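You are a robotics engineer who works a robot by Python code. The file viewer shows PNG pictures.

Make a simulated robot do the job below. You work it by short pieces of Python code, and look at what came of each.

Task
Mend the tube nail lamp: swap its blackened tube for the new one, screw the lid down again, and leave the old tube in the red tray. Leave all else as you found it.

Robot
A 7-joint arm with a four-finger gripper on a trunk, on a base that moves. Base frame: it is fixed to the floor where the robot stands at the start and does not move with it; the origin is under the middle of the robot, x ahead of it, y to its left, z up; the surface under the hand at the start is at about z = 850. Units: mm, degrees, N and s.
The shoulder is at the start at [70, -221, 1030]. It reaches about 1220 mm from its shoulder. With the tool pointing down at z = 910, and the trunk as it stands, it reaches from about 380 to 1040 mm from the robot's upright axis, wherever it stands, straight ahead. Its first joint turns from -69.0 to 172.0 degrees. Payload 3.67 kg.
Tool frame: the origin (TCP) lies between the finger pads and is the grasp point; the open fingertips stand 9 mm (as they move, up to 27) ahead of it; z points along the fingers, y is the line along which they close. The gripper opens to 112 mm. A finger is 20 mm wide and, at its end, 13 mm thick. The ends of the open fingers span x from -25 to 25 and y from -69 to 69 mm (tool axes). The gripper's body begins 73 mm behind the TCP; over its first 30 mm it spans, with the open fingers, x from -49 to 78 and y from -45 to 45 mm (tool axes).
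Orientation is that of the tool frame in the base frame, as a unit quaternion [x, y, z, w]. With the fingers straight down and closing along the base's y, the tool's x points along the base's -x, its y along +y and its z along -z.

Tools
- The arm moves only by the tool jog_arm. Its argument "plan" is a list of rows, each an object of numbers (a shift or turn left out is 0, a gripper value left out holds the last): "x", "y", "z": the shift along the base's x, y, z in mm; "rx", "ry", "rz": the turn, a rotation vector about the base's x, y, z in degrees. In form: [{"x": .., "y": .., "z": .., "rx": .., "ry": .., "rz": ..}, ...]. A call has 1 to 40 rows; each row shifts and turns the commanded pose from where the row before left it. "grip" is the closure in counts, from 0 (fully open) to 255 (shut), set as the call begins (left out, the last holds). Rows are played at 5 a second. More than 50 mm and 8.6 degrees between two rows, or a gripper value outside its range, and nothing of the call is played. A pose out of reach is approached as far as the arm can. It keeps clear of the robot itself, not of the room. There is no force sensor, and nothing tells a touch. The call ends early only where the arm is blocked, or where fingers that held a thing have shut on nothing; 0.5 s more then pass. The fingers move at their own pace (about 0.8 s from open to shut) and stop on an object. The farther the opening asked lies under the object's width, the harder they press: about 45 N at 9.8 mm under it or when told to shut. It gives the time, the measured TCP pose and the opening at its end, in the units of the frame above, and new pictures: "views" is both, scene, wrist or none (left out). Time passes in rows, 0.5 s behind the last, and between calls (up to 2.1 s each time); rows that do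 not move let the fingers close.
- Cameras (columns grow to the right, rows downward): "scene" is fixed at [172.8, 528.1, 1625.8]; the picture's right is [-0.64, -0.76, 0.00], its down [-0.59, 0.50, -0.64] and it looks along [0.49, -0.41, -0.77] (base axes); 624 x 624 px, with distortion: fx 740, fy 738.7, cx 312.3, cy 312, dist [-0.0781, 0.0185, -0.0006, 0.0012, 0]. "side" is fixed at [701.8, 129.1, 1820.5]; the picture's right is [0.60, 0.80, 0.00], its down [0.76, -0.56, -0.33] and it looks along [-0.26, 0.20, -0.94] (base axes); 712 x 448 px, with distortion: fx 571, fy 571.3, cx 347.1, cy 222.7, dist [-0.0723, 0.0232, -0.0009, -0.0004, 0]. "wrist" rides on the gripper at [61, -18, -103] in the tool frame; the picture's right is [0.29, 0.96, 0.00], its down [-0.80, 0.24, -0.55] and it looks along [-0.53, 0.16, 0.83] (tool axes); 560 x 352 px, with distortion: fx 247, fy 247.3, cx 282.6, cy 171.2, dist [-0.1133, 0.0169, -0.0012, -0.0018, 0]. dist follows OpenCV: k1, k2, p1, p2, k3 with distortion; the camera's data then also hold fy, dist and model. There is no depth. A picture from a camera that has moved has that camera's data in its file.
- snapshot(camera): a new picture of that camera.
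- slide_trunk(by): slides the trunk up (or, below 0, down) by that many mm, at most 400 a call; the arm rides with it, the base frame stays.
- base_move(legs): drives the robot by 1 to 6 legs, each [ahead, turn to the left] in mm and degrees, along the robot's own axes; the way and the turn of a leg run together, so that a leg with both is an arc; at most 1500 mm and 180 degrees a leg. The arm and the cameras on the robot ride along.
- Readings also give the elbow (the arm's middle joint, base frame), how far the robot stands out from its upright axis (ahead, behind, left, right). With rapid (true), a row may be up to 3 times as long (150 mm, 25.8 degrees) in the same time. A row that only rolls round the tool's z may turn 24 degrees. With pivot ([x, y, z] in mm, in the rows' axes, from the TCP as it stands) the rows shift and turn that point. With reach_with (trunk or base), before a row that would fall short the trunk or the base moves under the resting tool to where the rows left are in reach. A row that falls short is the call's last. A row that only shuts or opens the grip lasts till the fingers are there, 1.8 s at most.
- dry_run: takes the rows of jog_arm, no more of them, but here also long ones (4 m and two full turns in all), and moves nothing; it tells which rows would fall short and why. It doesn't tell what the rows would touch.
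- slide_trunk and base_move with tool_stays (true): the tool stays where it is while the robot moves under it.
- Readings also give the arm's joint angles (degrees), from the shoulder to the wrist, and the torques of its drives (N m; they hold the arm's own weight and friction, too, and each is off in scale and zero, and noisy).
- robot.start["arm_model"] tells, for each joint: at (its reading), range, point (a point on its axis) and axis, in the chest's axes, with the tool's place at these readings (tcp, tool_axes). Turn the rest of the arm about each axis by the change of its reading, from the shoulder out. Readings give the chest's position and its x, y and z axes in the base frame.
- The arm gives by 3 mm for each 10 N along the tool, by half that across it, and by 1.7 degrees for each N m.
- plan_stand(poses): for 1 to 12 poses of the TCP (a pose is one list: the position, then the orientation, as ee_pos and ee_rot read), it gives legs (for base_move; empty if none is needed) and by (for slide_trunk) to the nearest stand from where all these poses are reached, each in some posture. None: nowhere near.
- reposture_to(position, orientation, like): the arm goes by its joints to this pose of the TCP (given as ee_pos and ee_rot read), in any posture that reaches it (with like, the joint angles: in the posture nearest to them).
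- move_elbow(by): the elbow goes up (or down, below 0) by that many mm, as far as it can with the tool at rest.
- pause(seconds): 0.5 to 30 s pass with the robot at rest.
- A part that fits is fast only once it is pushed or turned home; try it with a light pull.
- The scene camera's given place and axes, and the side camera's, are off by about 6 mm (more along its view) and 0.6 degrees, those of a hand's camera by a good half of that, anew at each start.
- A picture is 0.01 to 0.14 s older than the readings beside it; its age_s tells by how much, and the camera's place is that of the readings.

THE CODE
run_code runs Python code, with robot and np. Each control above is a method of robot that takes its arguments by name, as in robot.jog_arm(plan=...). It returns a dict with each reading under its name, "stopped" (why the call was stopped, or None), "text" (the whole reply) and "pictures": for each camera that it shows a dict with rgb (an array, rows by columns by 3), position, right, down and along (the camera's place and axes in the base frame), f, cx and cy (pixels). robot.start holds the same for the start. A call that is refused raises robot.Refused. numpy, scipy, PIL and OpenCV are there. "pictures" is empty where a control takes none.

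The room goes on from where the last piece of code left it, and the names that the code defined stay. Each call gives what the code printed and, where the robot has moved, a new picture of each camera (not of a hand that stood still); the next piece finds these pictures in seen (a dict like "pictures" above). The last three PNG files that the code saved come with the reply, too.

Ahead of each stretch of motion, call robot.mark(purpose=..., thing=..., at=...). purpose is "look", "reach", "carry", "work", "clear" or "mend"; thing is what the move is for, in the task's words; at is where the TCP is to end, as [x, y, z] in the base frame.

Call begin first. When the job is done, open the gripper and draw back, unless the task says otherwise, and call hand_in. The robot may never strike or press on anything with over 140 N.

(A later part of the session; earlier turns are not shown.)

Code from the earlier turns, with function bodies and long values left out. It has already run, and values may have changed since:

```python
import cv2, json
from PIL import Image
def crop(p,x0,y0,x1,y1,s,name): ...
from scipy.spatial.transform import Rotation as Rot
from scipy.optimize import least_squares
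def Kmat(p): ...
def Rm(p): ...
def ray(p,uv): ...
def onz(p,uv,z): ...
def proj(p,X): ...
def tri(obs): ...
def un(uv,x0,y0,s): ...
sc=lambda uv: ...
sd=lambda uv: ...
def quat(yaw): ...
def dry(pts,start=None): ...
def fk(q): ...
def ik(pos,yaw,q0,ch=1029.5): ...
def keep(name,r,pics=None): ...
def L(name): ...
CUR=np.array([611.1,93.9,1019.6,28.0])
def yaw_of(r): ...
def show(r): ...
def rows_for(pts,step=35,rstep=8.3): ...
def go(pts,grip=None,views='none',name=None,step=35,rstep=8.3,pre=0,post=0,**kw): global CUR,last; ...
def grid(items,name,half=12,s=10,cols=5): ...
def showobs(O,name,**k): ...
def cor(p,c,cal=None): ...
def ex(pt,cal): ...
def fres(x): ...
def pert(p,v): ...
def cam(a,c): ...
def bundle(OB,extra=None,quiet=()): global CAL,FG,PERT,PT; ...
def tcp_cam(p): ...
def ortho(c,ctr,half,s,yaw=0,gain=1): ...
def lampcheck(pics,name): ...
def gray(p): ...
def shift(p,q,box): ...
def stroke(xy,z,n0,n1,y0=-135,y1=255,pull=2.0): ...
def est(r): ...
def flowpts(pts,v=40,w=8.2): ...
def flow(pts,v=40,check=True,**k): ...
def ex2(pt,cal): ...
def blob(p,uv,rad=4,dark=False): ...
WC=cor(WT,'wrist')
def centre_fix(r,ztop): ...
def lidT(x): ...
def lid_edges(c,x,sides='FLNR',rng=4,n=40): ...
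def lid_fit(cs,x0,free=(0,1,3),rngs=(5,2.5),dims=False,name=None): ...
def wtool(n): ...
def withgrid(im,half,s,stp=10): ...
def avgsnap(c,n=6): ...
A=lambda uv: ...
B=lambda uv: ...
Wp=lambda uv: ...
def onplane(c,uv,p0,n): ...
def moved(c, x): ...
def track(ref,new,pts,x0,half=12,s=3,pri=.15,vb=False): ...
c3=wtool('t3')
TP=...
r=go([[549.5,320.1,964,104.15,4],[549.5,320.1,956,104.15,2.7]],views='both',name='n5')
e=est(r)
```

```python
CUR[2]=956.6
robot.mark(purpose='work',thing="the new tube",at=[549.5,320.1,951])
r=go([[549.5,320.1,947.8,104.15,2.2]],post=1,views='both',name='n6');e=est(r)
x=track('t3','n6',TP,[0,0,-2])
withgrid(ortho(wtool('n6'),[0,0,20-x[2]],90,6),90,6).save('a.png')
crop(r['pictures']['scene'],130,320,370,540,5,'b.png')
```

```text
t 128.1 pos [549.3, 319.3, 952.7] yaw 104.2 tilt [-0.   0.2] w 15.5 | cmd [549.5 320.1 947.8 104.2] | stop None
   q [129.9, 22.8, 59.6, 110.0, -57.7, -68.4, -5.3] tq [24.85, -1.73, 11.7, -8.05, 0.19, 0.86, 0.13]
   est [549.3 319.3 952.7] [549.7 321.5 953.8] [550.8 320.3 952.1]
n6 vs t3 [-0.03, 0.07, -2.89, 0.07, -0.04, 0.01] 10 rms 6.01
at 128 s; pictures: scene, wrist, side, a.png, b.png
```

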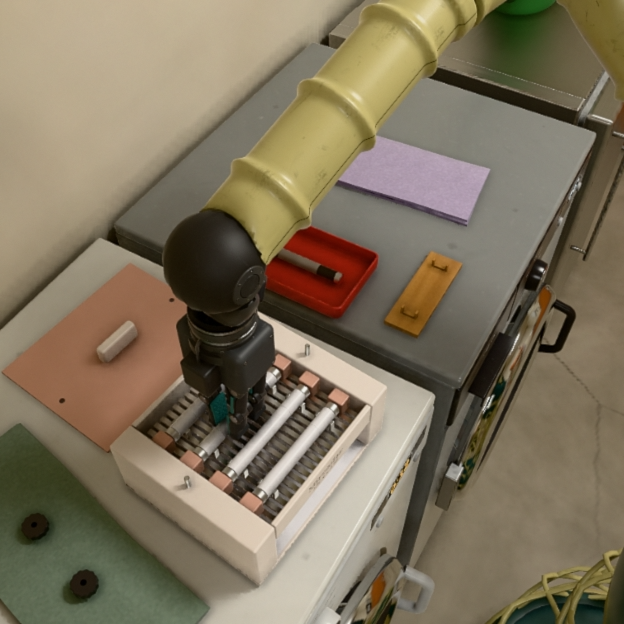

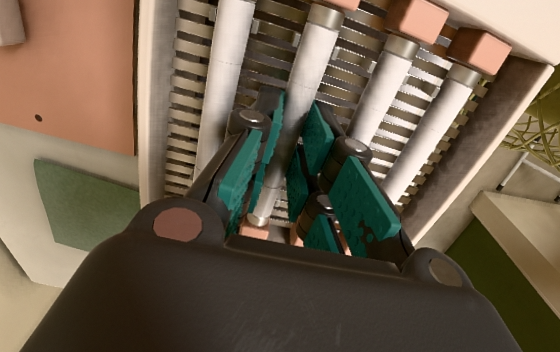

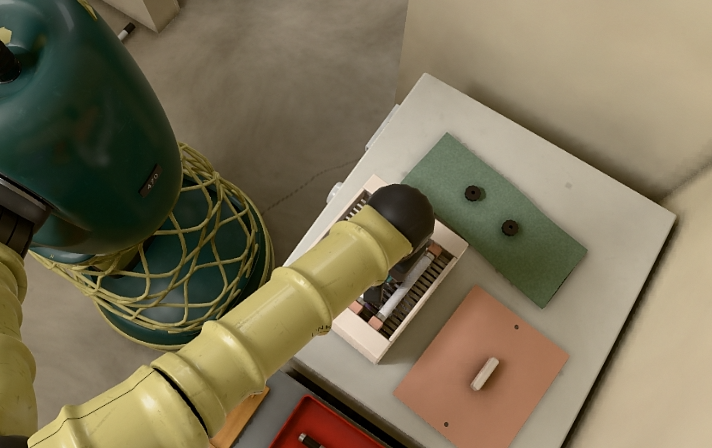

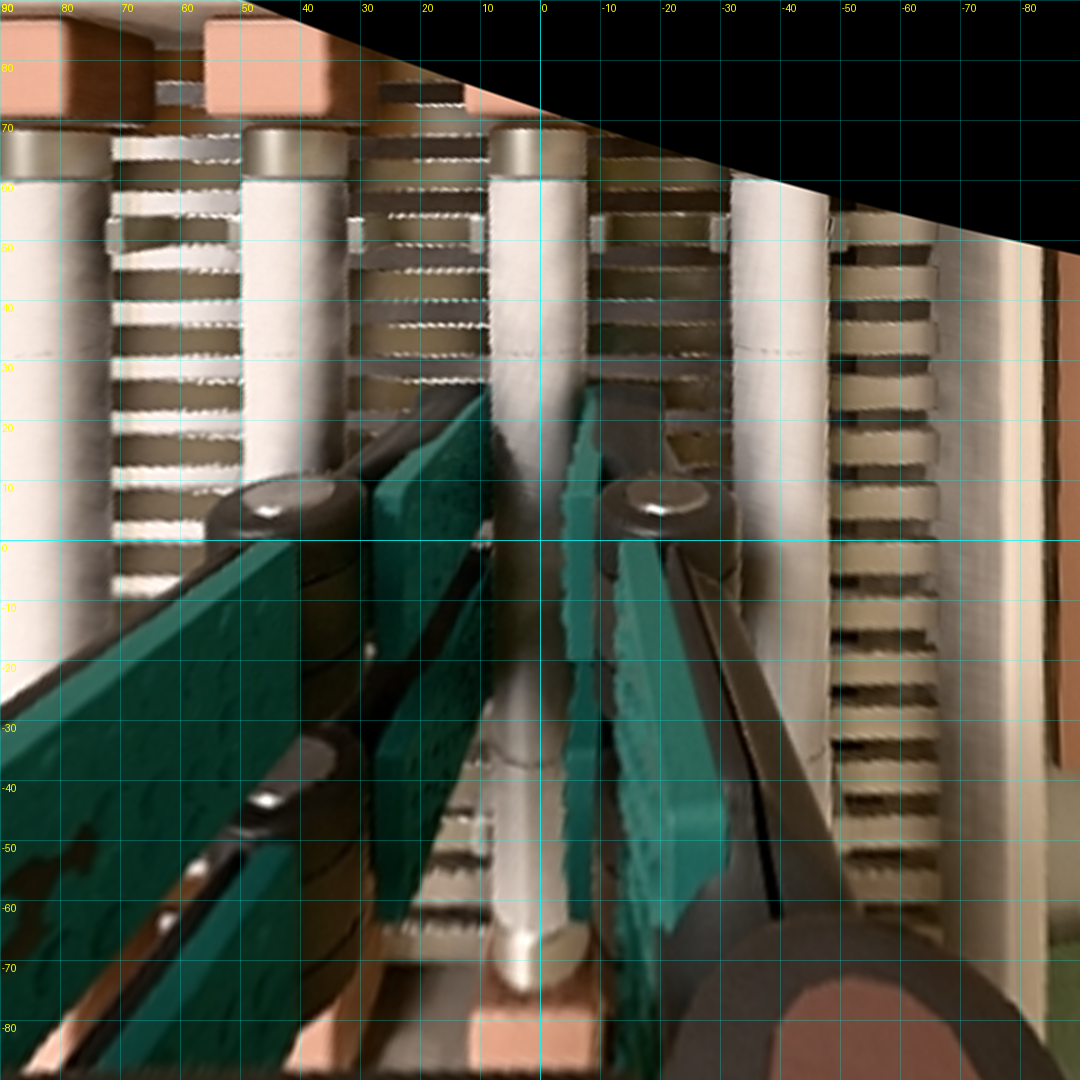

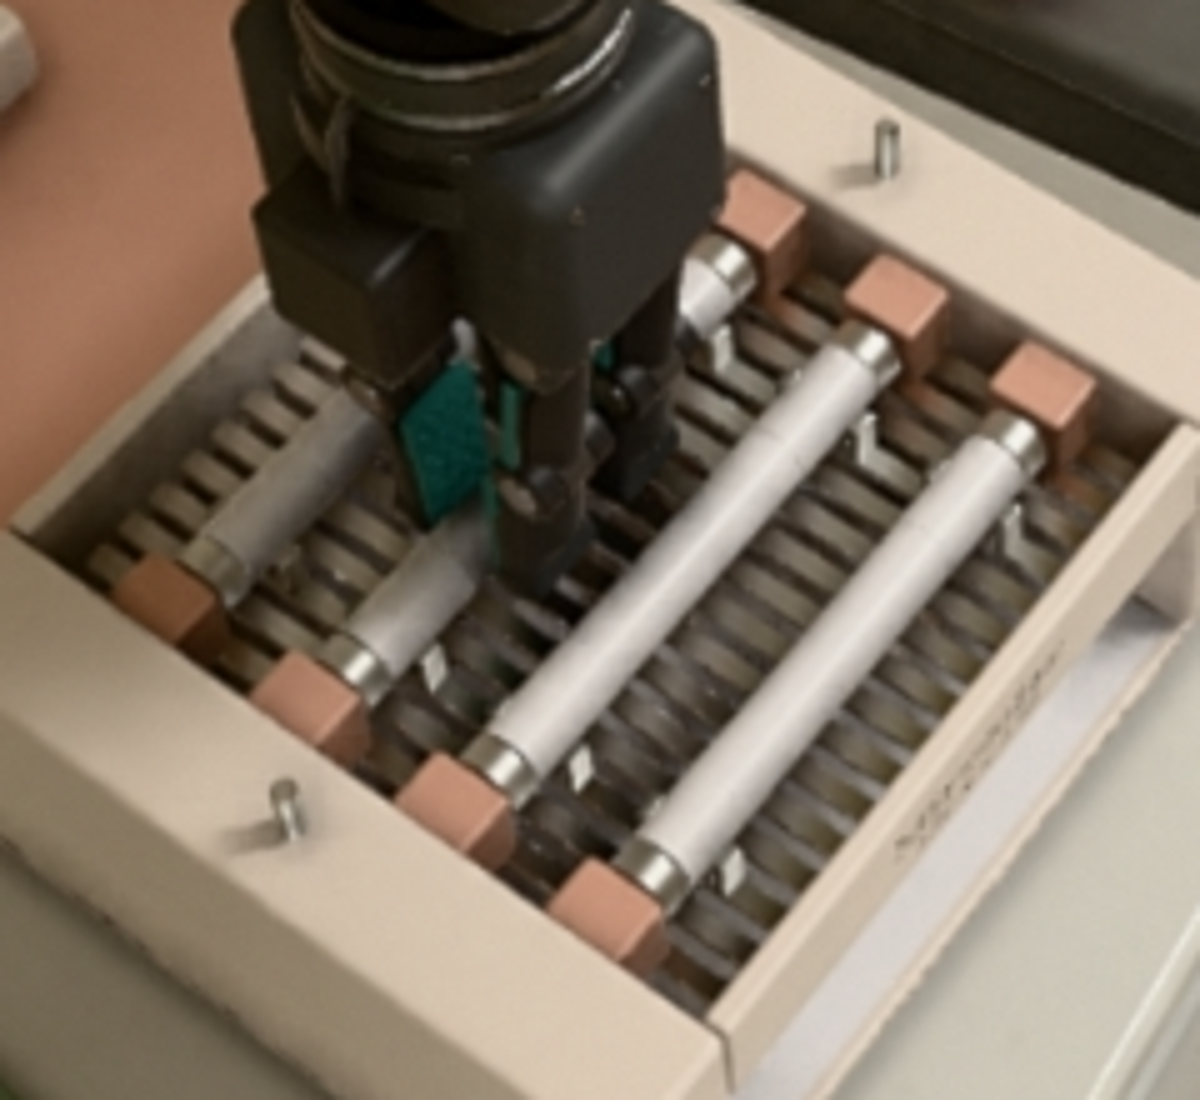

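```python
c6=wtool('n6')
TP6=[onz(c6,uv,z+2.9) for uv,z in(((414,33),12),((438,44),12),((481,57),12),((495,71),12),((553,63),7),((255,27),21),((372,66),21),((38,118),96),((133,154),96),((35,160),93))]
def force(r,r0):
    q=np.array(r['joint angles']);J=np.array([(fk(q+np.eye(7)[i]*.01)[0]-fk(q)[0])/np.radians(.01)/1000 for i in range(7)])
    F=np.linalg.lstsq(J[:4],(np.array(r['joint torques'])-r0)[:4],rcond=None)[0];return np.array(r['chest axes']).T@F
tq0=np.mean([L(n)['tq'] for n in('n4','n5')],0);print('F',force(r,tq0))
r=go([[549.5,320.1,948.8,104.15]],views='wrist',name='n7');e=est(r);print('F',force(r,tq0));track('n6','n7',TP6,[0,0,0]);
```

```text
F [  1.6   0.6 -10.6]
t 128.4 pos [549.3, 319.3, 952.7] yaw 104.2 tilt [-0.   0.2] w 15.5 | cmd [549.5 320.1 948.8 104.2] | stop None
   q [129.9, 22.7, 59.6, 110.0, -57.7, -68.5, -5.3] tq [26.01, -1.62, 14.26, -7.86, 0.63, 1.48, 0.18]
   est [549.3 319.3 952.7] [549.2 321.5 953.2] [550.9 320.3 952.1]
F [-0.8  0.9 -7.4]
n7 vs n6 [-0.01, -0.02, 0.01, -0.04, 0.01, 0.02] 10 rms 0.15
at 128 s; pictures: scene, wrist, side
```

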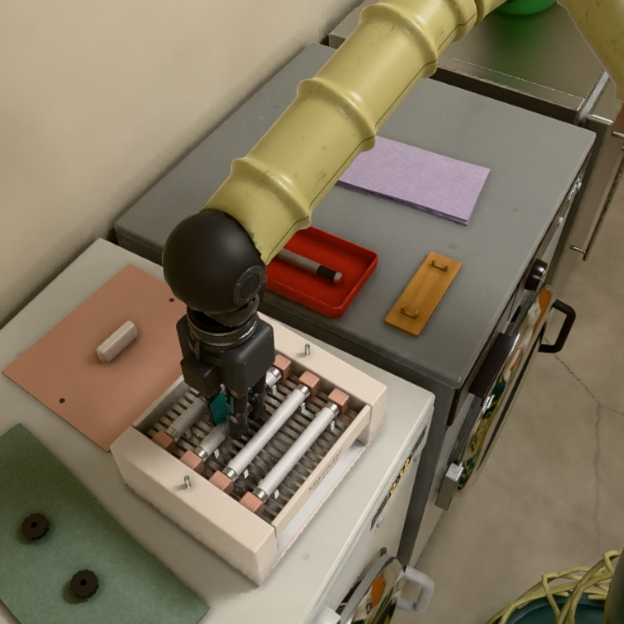

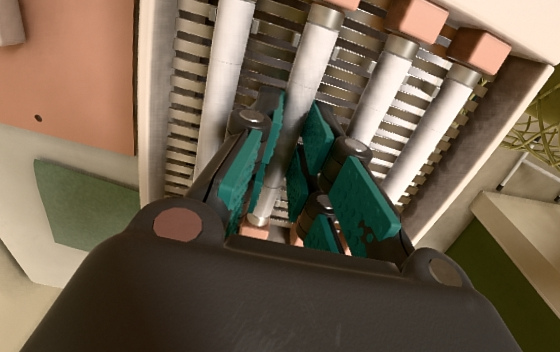

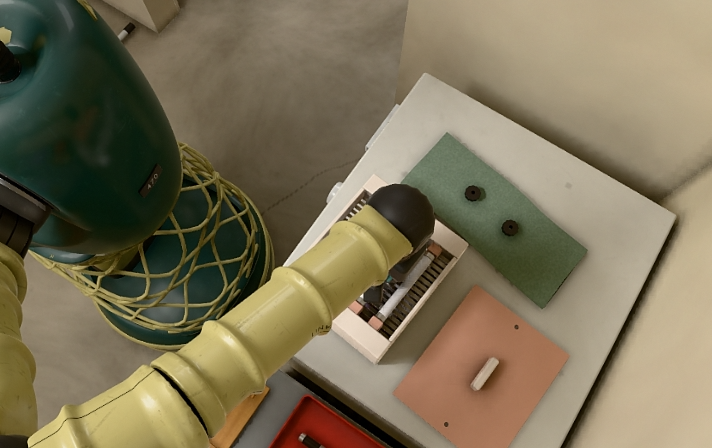

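```python
for k,z in enumerate((952.2,953.2)):
    r=go([[549.5,320.1,z,104.15,2]],views='wrist',name=f'n8{k}');F=force(r,tq0);print('F',F);x=track('n6',f'n8{k}',TP6,[0,0,0])
    print('tube in hand',shift(L('n6')['pics']['wrist'],r['pictures']['wrist'],(247,205,268,228)),shift(L('n6')['pics']['wrist'],r['pictures']['wrist'],(310,6,342,36)))
    if x[2]<-.6 or F[2]>3: break
```

```text
t 129.0 pos [549.3, 319.3, 952.7] yaw 104.2 tilt [ 0. -0.] w 15.5 | cmd [549.5 320.1 952.2 104.2] | stop None
   q [130.0, 22.7, 59.5, 110.0, -57.6, -68.5, -5.3] tq [29.14, -0.75, 17.32, -10.81, 0.46, 1.53, 0.0]
F [ 0.7  4.3 -1.7]
n80 vs n6 [-0.01, -0.02, -0.01, -0.04, 0.02, 0.03] 10 rms 0.21
tube in hand ([0.05, -0.07], 0.998) ([-0.0, 0.03], 0.999)
t 129.3 pos [549.3, 319.3, 952.7] yaw 104.2 tilt [ 0. -0.] w 15.5 | cmd [549.5 320.1 953.2 104.2] | stop None
   q [130.0, 22.7, 59.5, 110.1, -57.6, -68.5, -5.3] tq [30.41, -0.06, 17.97, -11.24, 0.49, 1.29, 0.06]
F [0.9 3.4 0.6]
n81 vs n6 [-0.0, -0.01, -0.01, -0.05, 0.01, 0.03] 10 rms 0.21
tube in hand ([0.03, -0.08], 0.998) ([0.0, 0.04], 0.999)
at 129 s; pictures: scene, wrist, side
```

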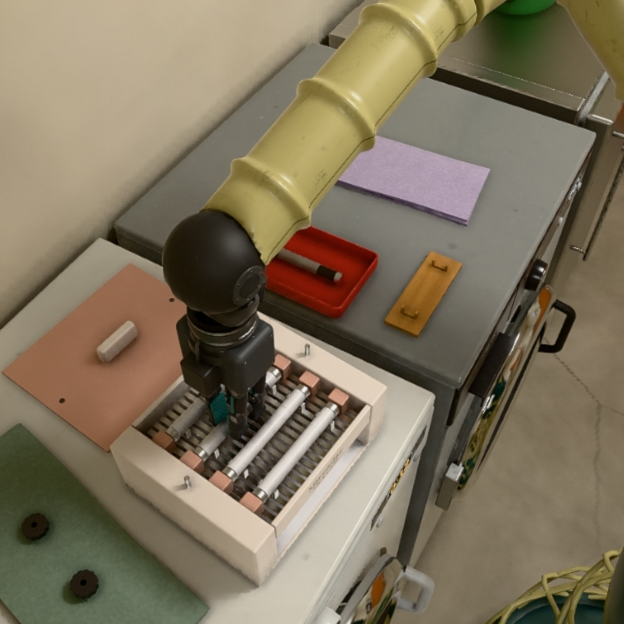

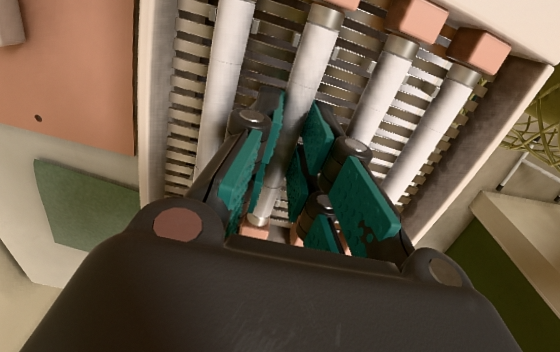

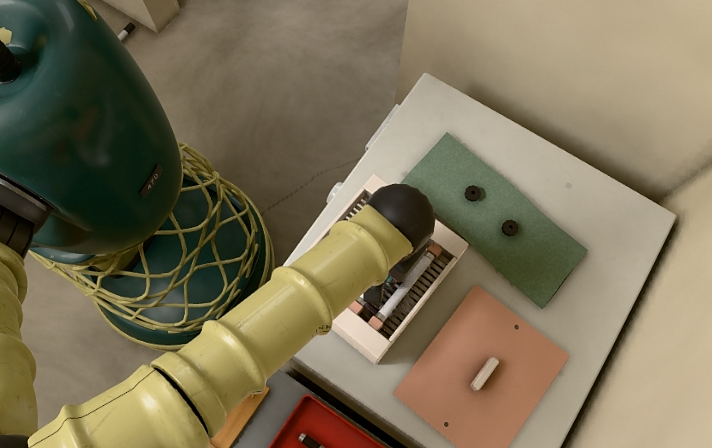

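```python
r=go([[549.5,320.1,954.9,104.15,1]],views='wrist',name='n9');F=force(r,tq0);print('F',F);x=track('n6','n9',TP6,[0,0,0])
print('tube in hand',shift(L('n6')['pics']['wrist'],r['pictures']['wrist'],(247,205,268,228)),shift(L('n6')['pics']['wrist'],r['pictures']['wrist'],(310,6,342,36)))
```

```text
t 129.8 pos [549.3, 319.3, 952.7] yaw 104.2 tilt [-0.1 -0.1] w 15.5 | cmd [549.5 320.1 954.9 104.2] | stop None
   q [130.1, 22.7, 59.5, 110.1, -57.6, -68.4, -5.3] tq [32.71, 0.69, 20.23, -12.22, 0.41, 1.31, 0.12]
F [0.3 3.6 5.2]
n9 vs n6 [-0.0, -0.03, -0.01, -0.07, 0.01, 0.03] 10 rms 0.26
tube in hand ([0.07, -0.09], 0.998) ([0.02, 0.05], 0.998)
at 130 s; pictures: scene, wrist, side
```

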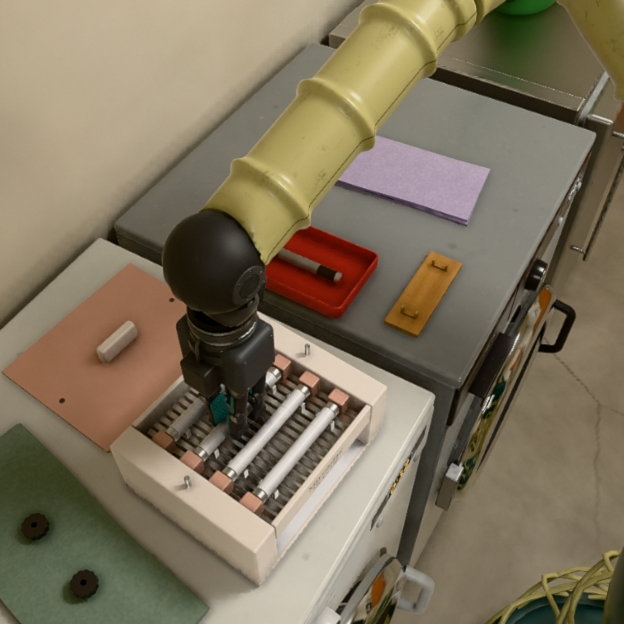

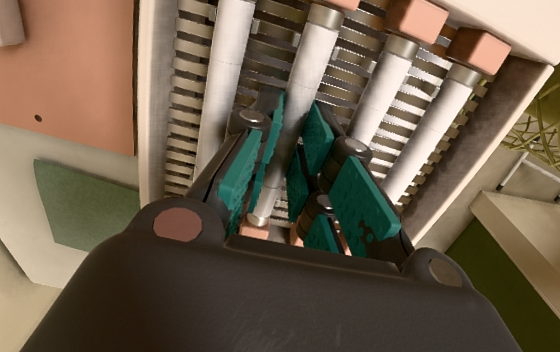

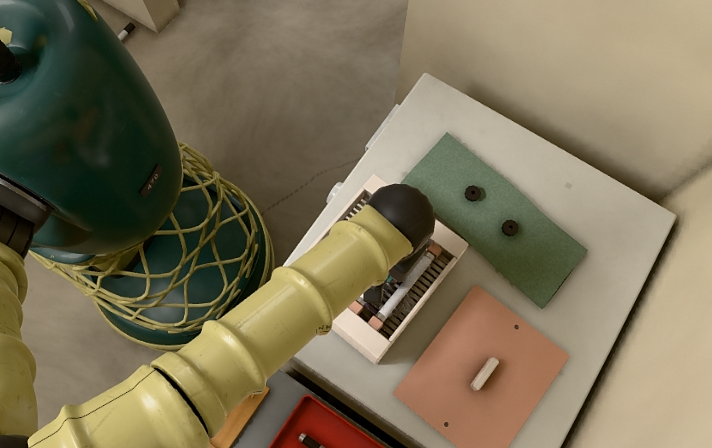

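```python
xl=lid_fit([(cam('t5','scene'),'FLR'),(cam('t5','side'),'FLNR')],[773,357.5,852.5,14.15],free=(0,1,2,3))
robot.mark(purpose='clear',thing="the new tube",at=[549.5,320.1,985])
r=go([[549.5,320.1,985,104.15,12]],grip=196,pre=1,views='both',name='n10');e=est(r)
CUR[:3]=np.mean(e,0)
robot.mark(purpose='reach',thing="the lid",at=[xl[0],xl[1],883.5])
r=flow([[570,324,1006,104.15,25],[690,344,1000,104.15],[765,356,945,104.2,35],[xl[0],xl[1],905,xl[3]+90,22],[xl[0],xl[1],883.5,xl[3]+90,10]],grip=165,views='both',name='l6');e=est(r)
withgrid(ortho(wtool('l6'),[0,0,8],45,10),45,10).save('a.png')
crop(r['pictures']['scene'],130,320,370,540,5,'b.png')
```

```text
lid [772.32, 357.98, 851.94, 14.31, 0.0, 0.0, 197.6, 237.3] [{'F': (39, 0.06), 'L': (39, -0.16), 'R': (40, -0.12)}, {'F': (30, -0.96), 'L': (40, 0.07), 'N': (40, -0.07), 'R': (24, -0.02)}]
t 131.3 pos [549.9, 320.2, 985.2] yaw 104.2 tilt [-0.   0.2] w 26.1 | cmd [549.5 320.1 985.  104.2] | stop None
   q [131.3, 23.3, 61.3, 108.8, -55.9, -71.3, -6.2] tq [29.72, -0.1, 16.11, -9.48, 0.71, 0.21, 0.14]
   est [549.9 320.2 985.2] [550.3 321.9 985.1] [549.3 321.4 984.6]
t 134.0 pos [772.6, 357.1, 883.2] yaw 104.2 tilt [-0.1  0.1] w 38.8 | cmd [772.3 358.  883.5 104.3] | stop None
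   q [116.5, 20.7, 56.4, 82.1, -60.8, -72.3, -26.9] tq [38.65, 0.67, 17.72, -8.08, 0.72, 0.28, 0.11]
   est [772.6 357.1 883.2] [771.9 358.7 884.2] [772.4 357.9 883.3]
at 134 s; pictures: scene, wrist, side, a.png, b.png
```

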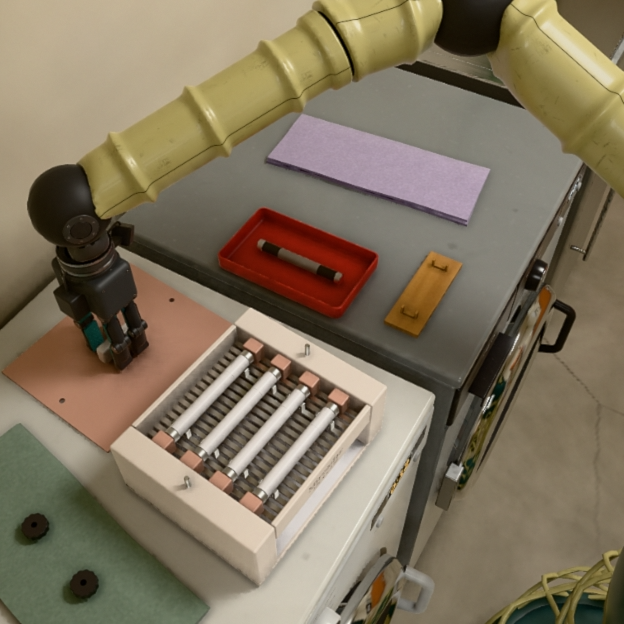

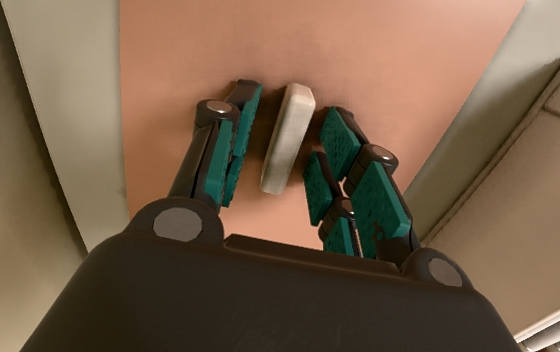

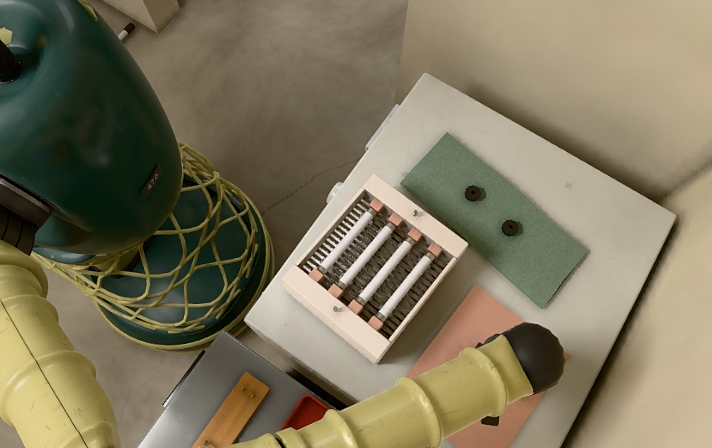

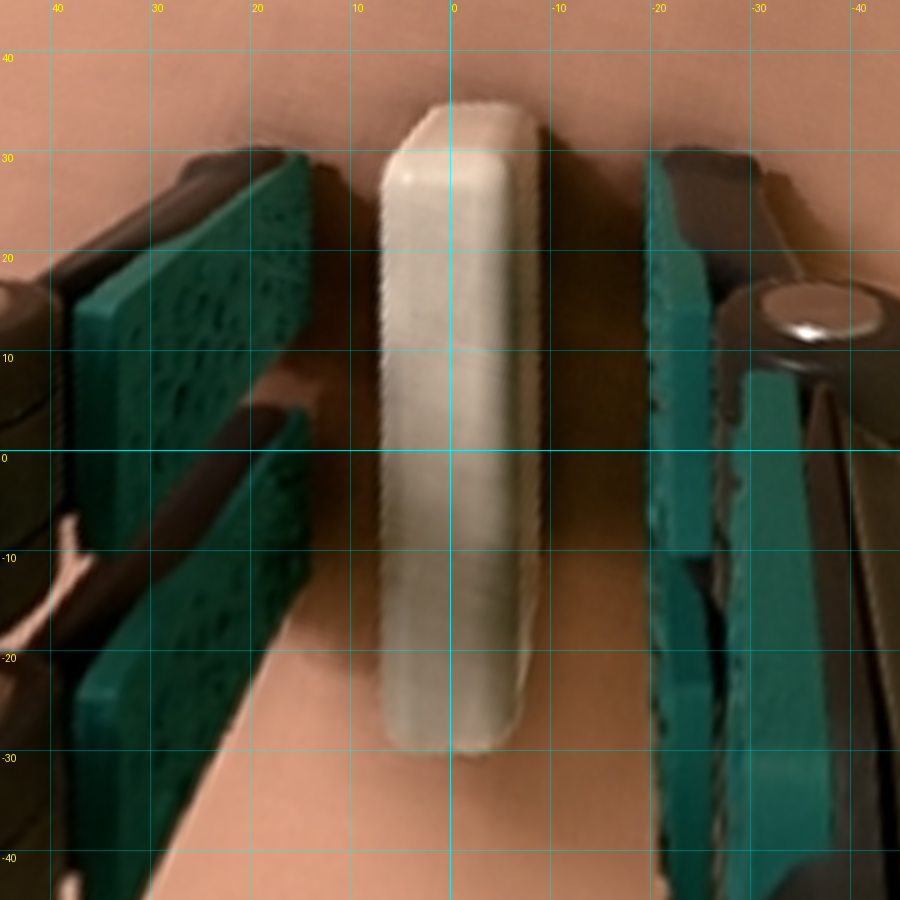

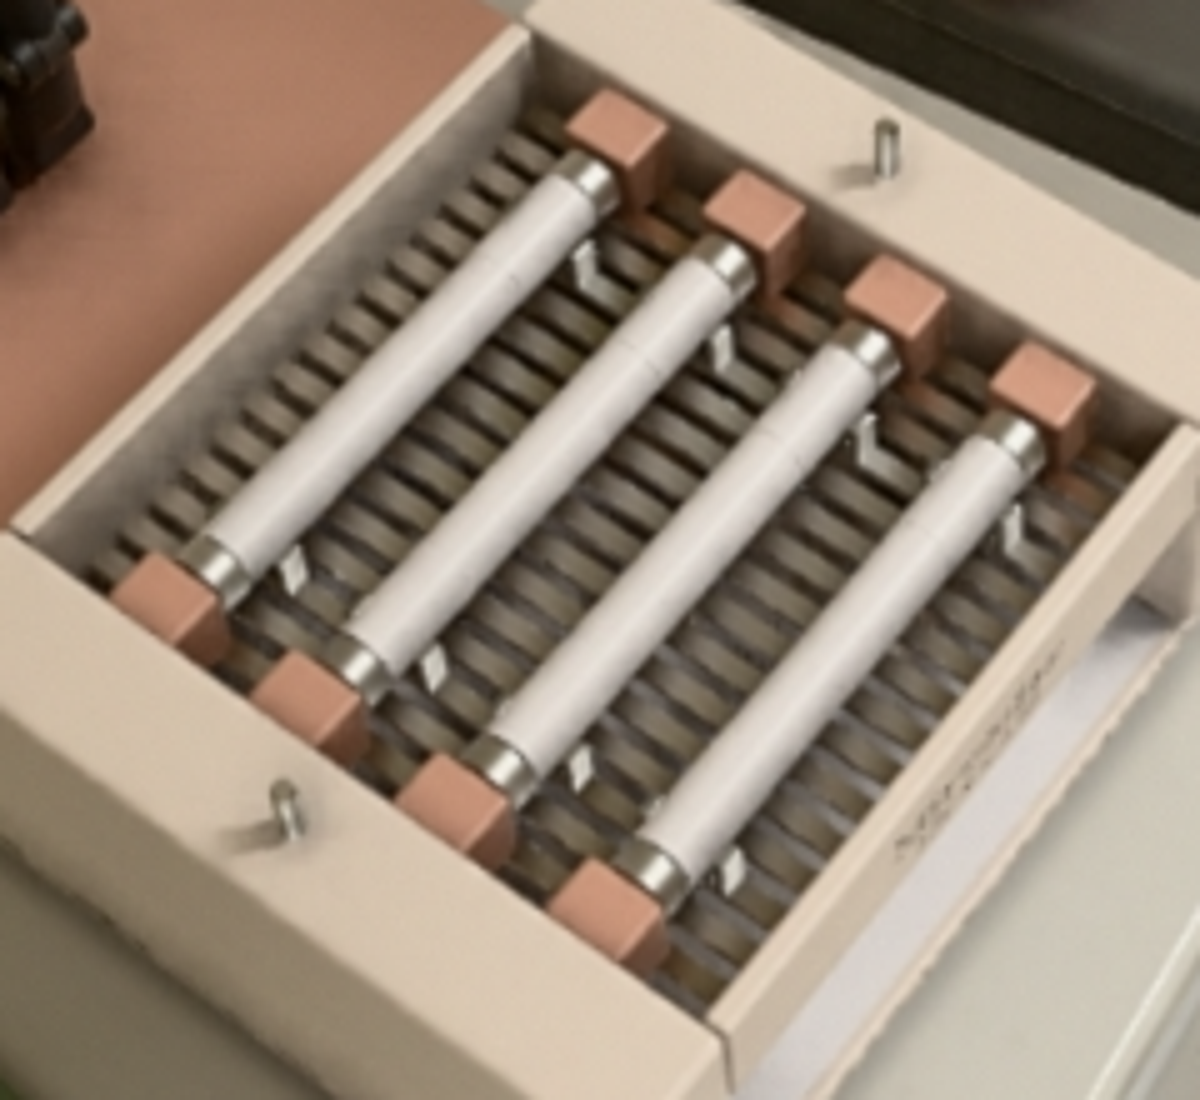

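```python
keep('l6',r,dict(seen))
CUR[:]=[772.3,357.9,883.5,104.25]
robot.mark(purpose='carry',thing="the lid",at=[529.8,315.3,978])
r=go([],grip=255,post=1,views='wrist',name='l7')
r=flow([[772,357.9,905,104.25,14],[760,356,985,104.25],[715,348,1020,104.2],[600,328,1022,104.15],[533,316,1010,104.12,30],[529.8,315.3,997.5,104.12,7]],views='both',name='l8');e=est(r)
L('l8')['pics']['side']=robot.snapshot(camera='side')['pictures']['side']
x=lid_fit([(cam('l8','scene'),'FLNR'),(cam('l8','side'),'FLNR')],[529.8,315.3,966,14.12],free=(0,1,2,3))
x=lid_fit([(cam('p4','scene'),'FLNR'),(cam('p4','side'),'FLNR')],[529.8,315.3,946,14.12],free=(0,1,2,3))
it=[]
for n in('l6','l8'):
    it+=[(n,L(n)['pics']['scene'],A((886,127))),(n,L(n)['pics']['scene'],A((283,790))),(n,L(n)['pics']['side'],B((325,838))),(n,L(n)['pics']['side'],B((853,207)))]
grid(it,'a.png',half=10,s=14,cols=4)
```

```text
t 134.8 pos [772.6, 357.2, 883.0] yaw 104.2 tilt [-0.1  0.1] w 14.1 | cmd [772.3 357.9 883.5 104.2] | stop None
   q [116.5, 20.7, 56.4, 82.1, -60.8, -72.3, -26.9] tq [37.84, -0.23, 17.82, -8.55, 0.74, 0.04, 0.1]
t 137.8 pos [530.7, 315.1, 997.9] yaw 104.2 tilt [-0.3  0.1] w 14.1 | cmd [529.8 315.3 997.5 104.1] | stop None
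   q [133.0, 23.4, 62.0, 110.6, -54.4, -71.5, -4.9] tq [29.66, 1.28, 17.55, -10.11, 0.58, 0.24, 0.08]
   est [530.7 315.1 997.9] [529.2 314.6 997. ] [530.3 315.7 996.4]
lid [529.91, 315.71, 964.88, 14.43, 0.0, 0.0, 197.6, 237.3] [{'F': (22, -0.12), 'L': (37, 0.36), 'N': (40, 0.02), 'R': (27, 0.39)}, {'F': (40, 0.65), 'L': (18, 0.04), 'R': (25, 0.21)}]
lid [529.42, 314.36, 946.64, 14.2, 0.0, 0.0, 197.6, 237.3] [{'F': (40, -0.01), 'L': (40, 0.0), 'N': (40, 0.57), 'R': (29, 0.26)}, {'F': (40, 1.2), 'L': (20, 0.2), 'N': (38, -0.04), 'R': (15, 0.06)}]
at 138 s; pictures: scene, wrist, side, a.png
```

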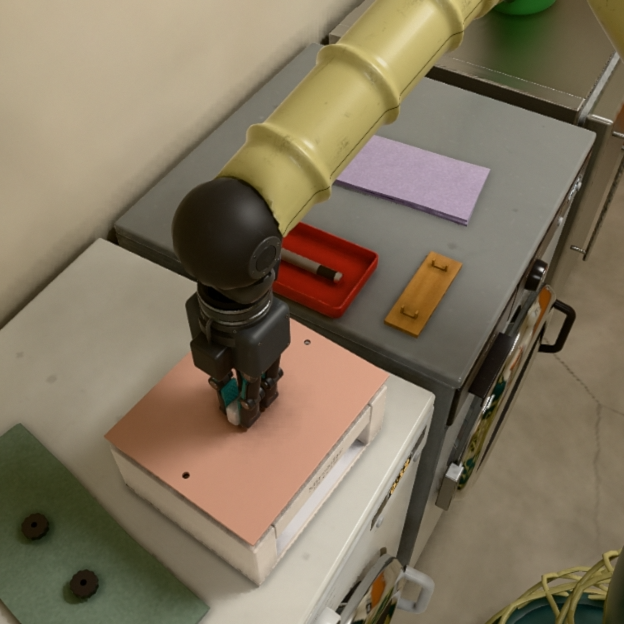

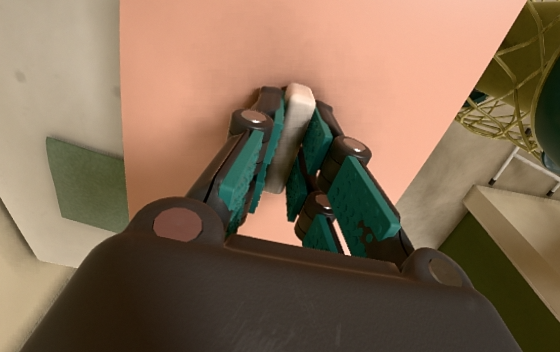

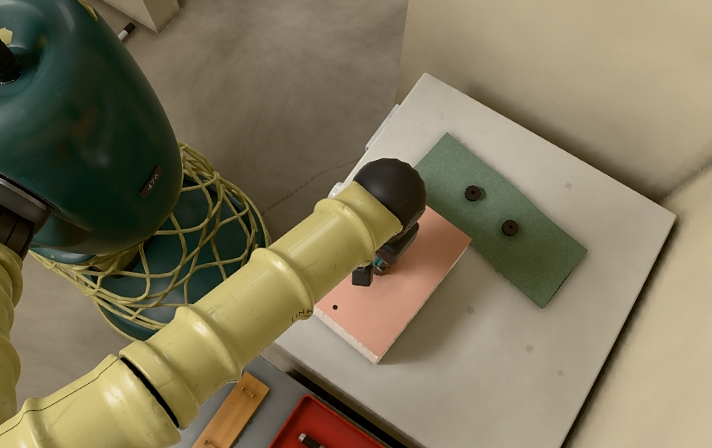

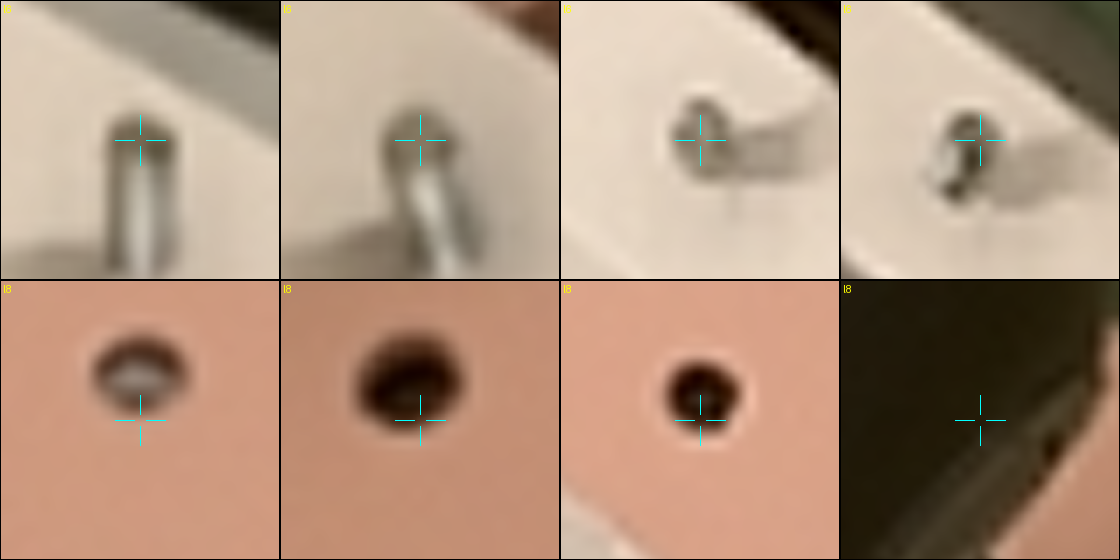

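```python
tq0=np.array(L('l8')['tq'])
r=go([[529.7,315.1,990,103.92,2.6]],views='both',name='l9');e=est(r);F=force(r,tq0);print('F',F)
if F[2]>-5 and np.mean(e,0)[2]<991.8:
    r=go([[529.7,315.1,977.5,103.92,3.2]],views='both',name='l10');e=est(r);print('F',force(r,tq0))
    x=lid_fit([(cam('l10','scene'),'FLNR')],[529.8,315.3,946.2,14.12])
grid([('R',r['pictures']['scene'],(308,350)),('L',r['pictures']['scene'],(188,482))],'a.png',half=22,s=11,cols=2)
```

```text
t 138.9 pos [528.9, 315.4, 989.9] yaw 104.1 tilt [-0.1 -0.1] w 14.1 | cmd [529.7 315.1 990.  103.9] | stop None
   q [132.8, 23.2, 61.5, 111.0, -54.9, -70.7, -4.5] tq [29.81, 1.39, 16.84, -10.83, 0.66, 0.05, 0.13]
   est [528.9 315.4 989.9] [528.8 314.7 989.2] [529.  314.9 988.2]
F [ 1.6  0.5 -0.3]
t 140.2 pos [529.3, 315.4, 979.0] yaw 104.1 tilt [-0.1  0.1] w 14.1 | cmd [529.7 315.1 977.5 103.9] | stop None
   q [132.4, 23.0, 60.9, 111.4, -55.5, -69.7, -4.4] tq [28.43, 1.02, 15.6, -8.67, 0.8, 0.22, 0.06]
   est [529.3 315.4 979. ] [528.8 314.8 979.3] [530.7 314.  978. ]
F [-0.2 -2.4 -2.7]
lid [529.16, 315.24, 946.2, 14.51, 0.0, 0.0, 197.6, 237.3] [{'F': (22, 0.33), 'L': (40, -0.01), 'N': (40, 0.26), 'R': (16, 0.06)}]
at 140 s; pictures: scene, wrist, side, a.png
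```

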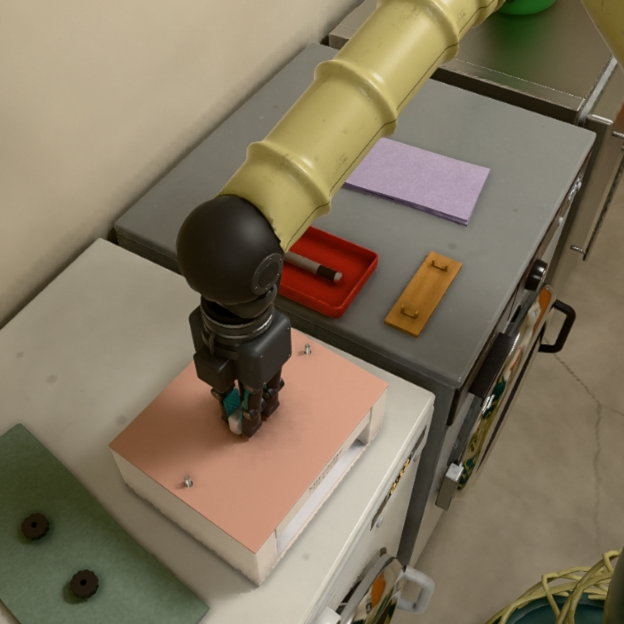

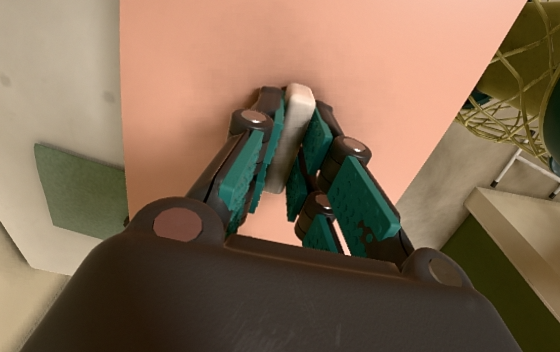

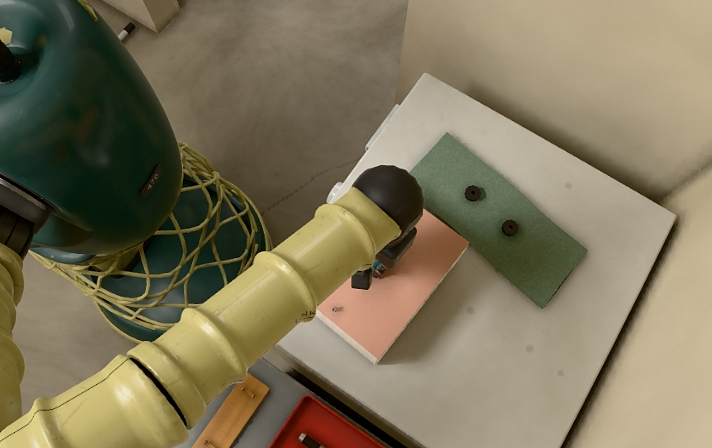

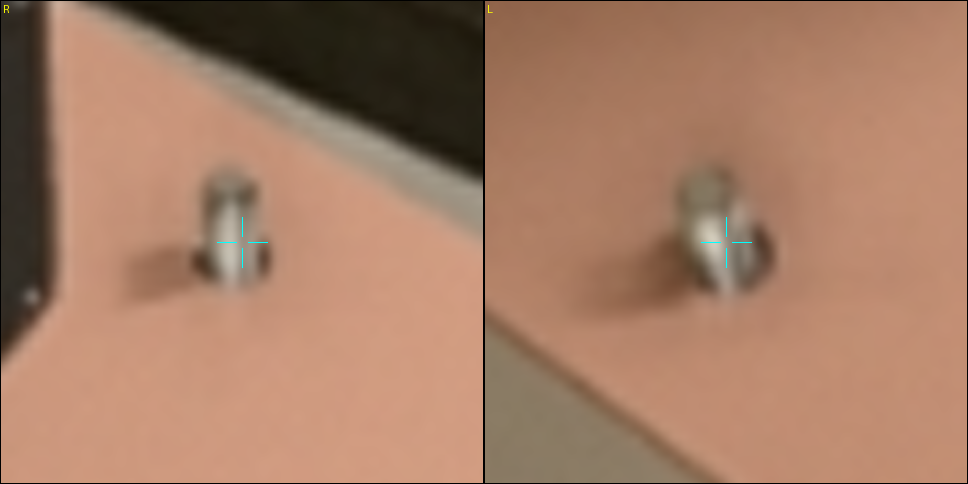

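```python
keep('l10',r,dict(seen))
cs,cd=cam('l10','scene'),cam('l10','side');NU={};it=[]
for k,a,b in(('R',(34,523),(509.5,227)),('L',(84,582),(473,192))):
    a=blob(seen['scene'],a,4,True);b=blob(seen['side'],b,3,True);NU[k],e_=tri([(cs,a),(cd,b)]);print(k,a,b,NU[k],e_)
    it+=[(k,seen['scene'],a),(k,seen['side'],b)]
it+=[('p5',L('p5')['pics']['wrist'],(285,143)),('p6',L('p6')['pics']['wrist'],(285,128))]
grid(it,'a.png',half=28,s=7,cols=3)
im=np.asarray(Image.open('a.png'));Image.fromarray((255*(im/255.)**.55).astype('uint8')).save('a.png')
```

```text
R [ 33.6 524.3] [510.4 226.4] [607.5 559.1 873.4] [0.2, 0.2]
L [ 82.9 582. ] [472.7 192. ] [517.8 548.5 872.6] [0.2, 0.2]
at 140 s; pictures: a.png
```

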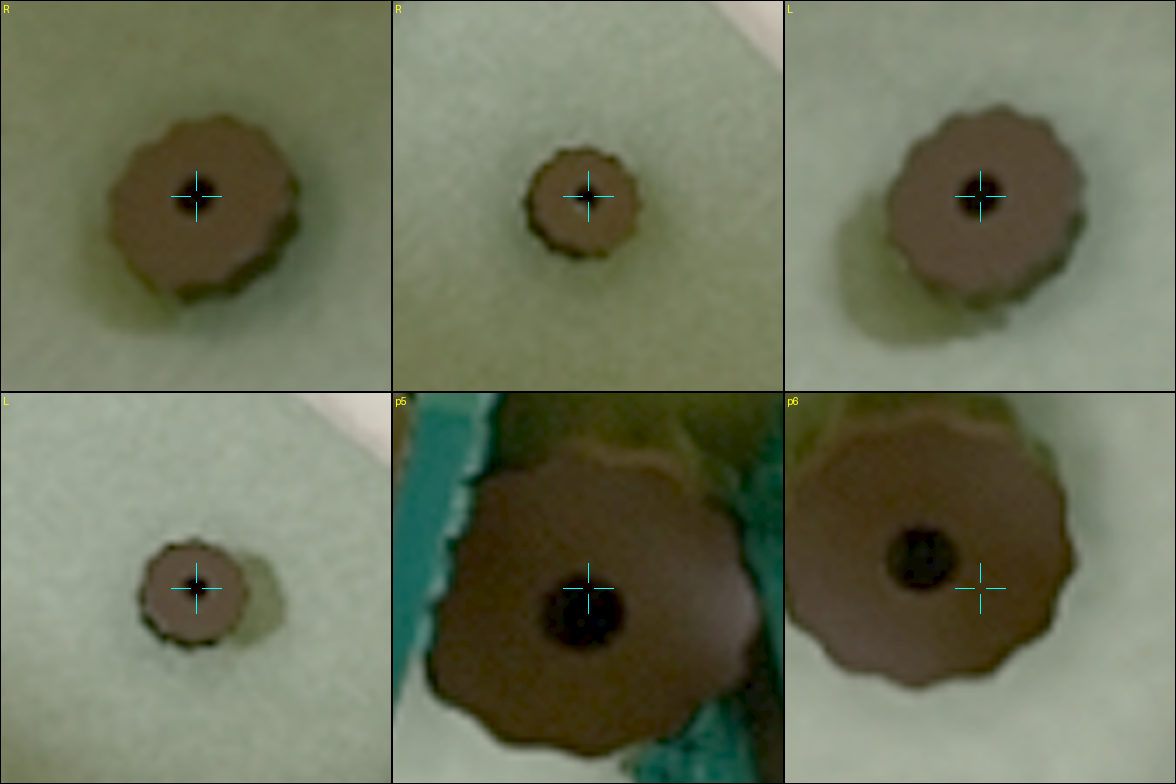

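```python
CUR[:]=[529.5,314.9,978,104.1]
robot.mark(purpose='clear',thing="the lid",at=[529.5,314.9,1008])
r=go([[529.5,314.9,1008,104.1,15]],grip=155,pre=1,views='wrist',name='l11');e=est(r);CUR[:3]=np.mean(e,0)
robot.mark(purpose='reach',thing="the lid's left screw",at=[518,548,889])
r=flow([[528,345,1020,114],[522,480,1012,146],[518.5,543,965,168],[518,548,910,185,22]],views='both',name='q1');e=est(r)
def nut_in_tool(n,ztool,guess):
    p=L(n)['pics']['wrist'];q={'rgb':255*(p['rgb']/255.)**.6};uv=blob(q,guess,9,True);o=onz(WC,uv,ztool);print('hole',uv,'tool',np.round(o,2).tolist(),'base',np.round(tcp_cam(p)[1]@o,2).tolist());return uv,tcp_cam(p)[1]@o
uv,o=nut_in_tool('q1',np.mean(e,0)[2]-872.3,proj(cam('q1','wrist'),NU['L'])[0])
grid([('q1',{'rgb':255*(r['pictures']['wrist']['rgb']/255.)**.55},uv)],'a.png',half=40,s=9,cols=1)
withgrid(ortho(wtool('q1'),[0,0,np.mean(e,0)[2]-872.3],25,16,gain=1.8),25,16,5).save('b.png')
```

```text
t 141.5 pos [529.8, 313.2, 1008.0] yaw 104.1 tilt [-0.1  0.1] w 43.7 | cmd [ 529.5  314.9 1008.   104.1] | stop None
   q [133.5, 23.6, 62.6, 110.2, -53.9, -72.3, -5.2] tq [29.04, 1.8, 16.37, -11.06, 0.7, 0.13, 0.05]
   est [ 529.8  313.2 1008. ] [ 529.   314.8 1008.2] [ 529.3  314.1 1006.8]
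t 144.2 pos [517.7, 550.0, 909.9] yaw -175.1 tilt [-0.1 -0. ] w 43.7 | cmd [518. 548. 910. 185.] | stop None
   q [111.8, 2.1, 73.4, 82.4, -65.7, -78.5, -82.3] tq [35.16, 7.76, 18.63, -7.21, 0.63, 0.22, 0.19]
   est [517.7 550.  909.9] [517.  548.4 909.8] [517.9 549.4 909.2]
hole [289.5 127.6] tool [0.59, 3.39, 37.35] base [0.76, -3.37, -37.35]
at 144 s; pictures: scene, wrist, side, a.png, b.png
```

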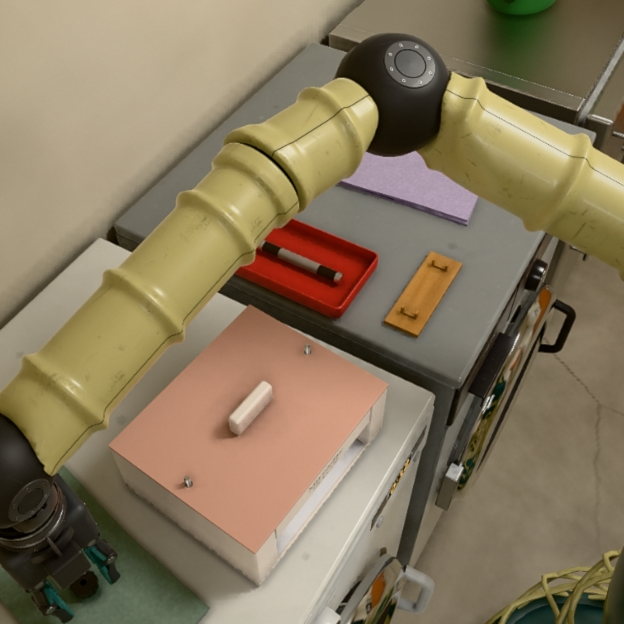

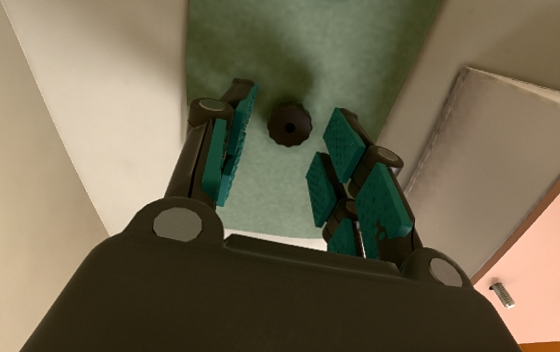

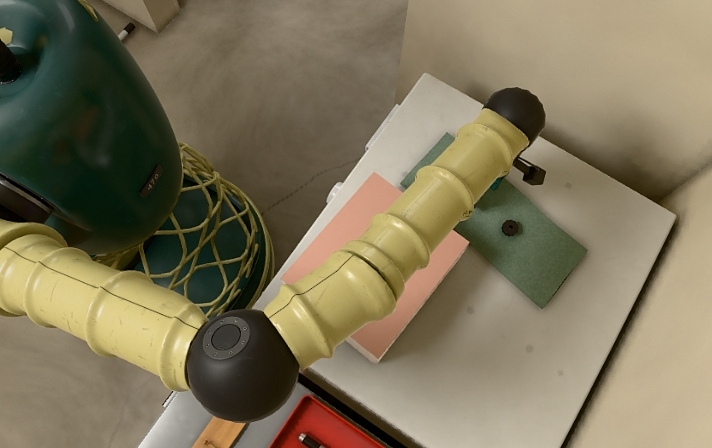

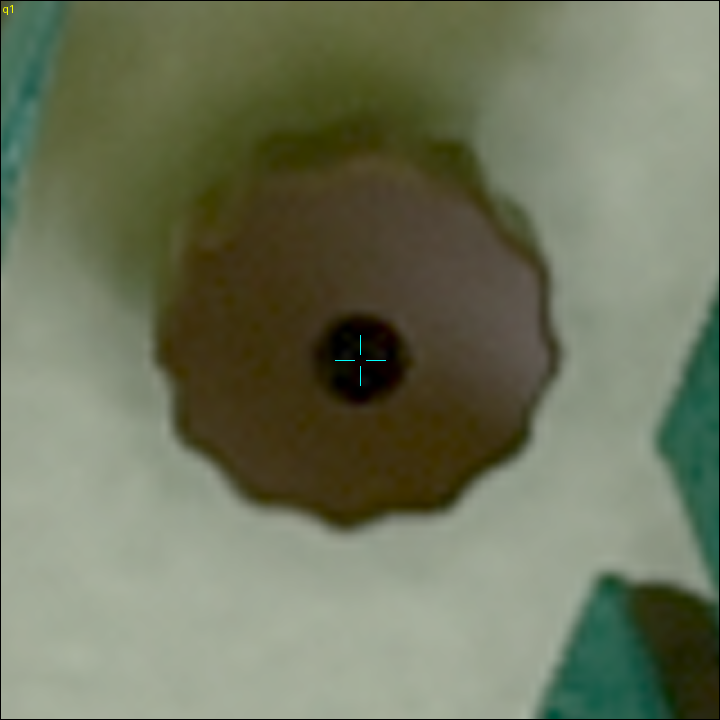

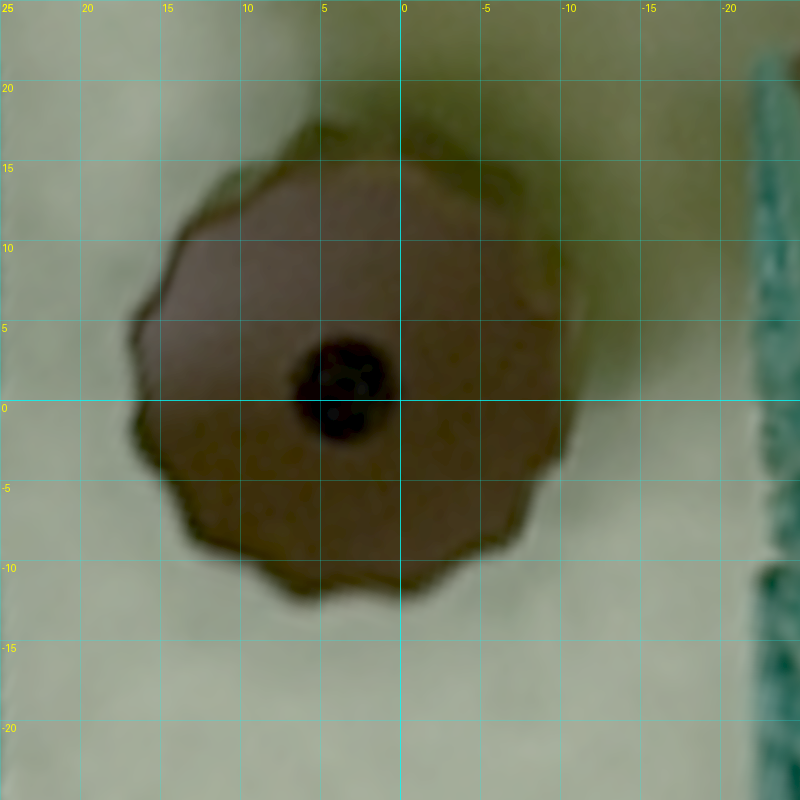

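```python
CUR[:]=[517.6,549.3,909.6,185]
r=go([[518.2,546.2,897,185,13],[518.2,546.2,888.2,185,9]],views='wrist',name='q2');e=est(r)
uv,o=nut_in_tool('q2',np.mean(e,0)[2]-871.6,(285,143))
print(tri([(cam('q1','wrist'),(289.5,127.6)),(cam('q2','wrist'),uv),(cs,(82.9,582)),(cd,(472.7,192))]))
withgrid(ortho(wtool('q2'),[0,0,np.mean(e,0)[2]-871.6],25,16,gain=1.8),25,16,5).save('b.png')
withgrid(ortho(wtool('h2'),[0,0,977.3-962],25,16,gain=1.8),25,16,5).save('a.png')
```

```text
t 145.0 pos [519.2, 546.8, 887.9] yaw -175.4 tilt [-0.1 -0. ] w 43.7 | cmd [518.2 546.2 888.2 185. ] | stop None
   q [111.0, 2.2, 72.1, 83.4, -66.4, -76.7, -81.7] tq [35.89, 7.71, 18.67, -6.26, 0.75, 0.24, 0.08]
   est [519.2 546.8 887.9] [517.  545.4 887.4] [517.5 547.3 887.3]
hole [284.  143.5] tool [-0.42, -0.12, 15.91] base [-0.45, 0.08, -15.91]
(array([518.2, 547.6, 873.1]), [1.7, 0.3, 1.1, 0.5])
at 145 s; pictures: scene, wrist, side, b.png, a.png
```

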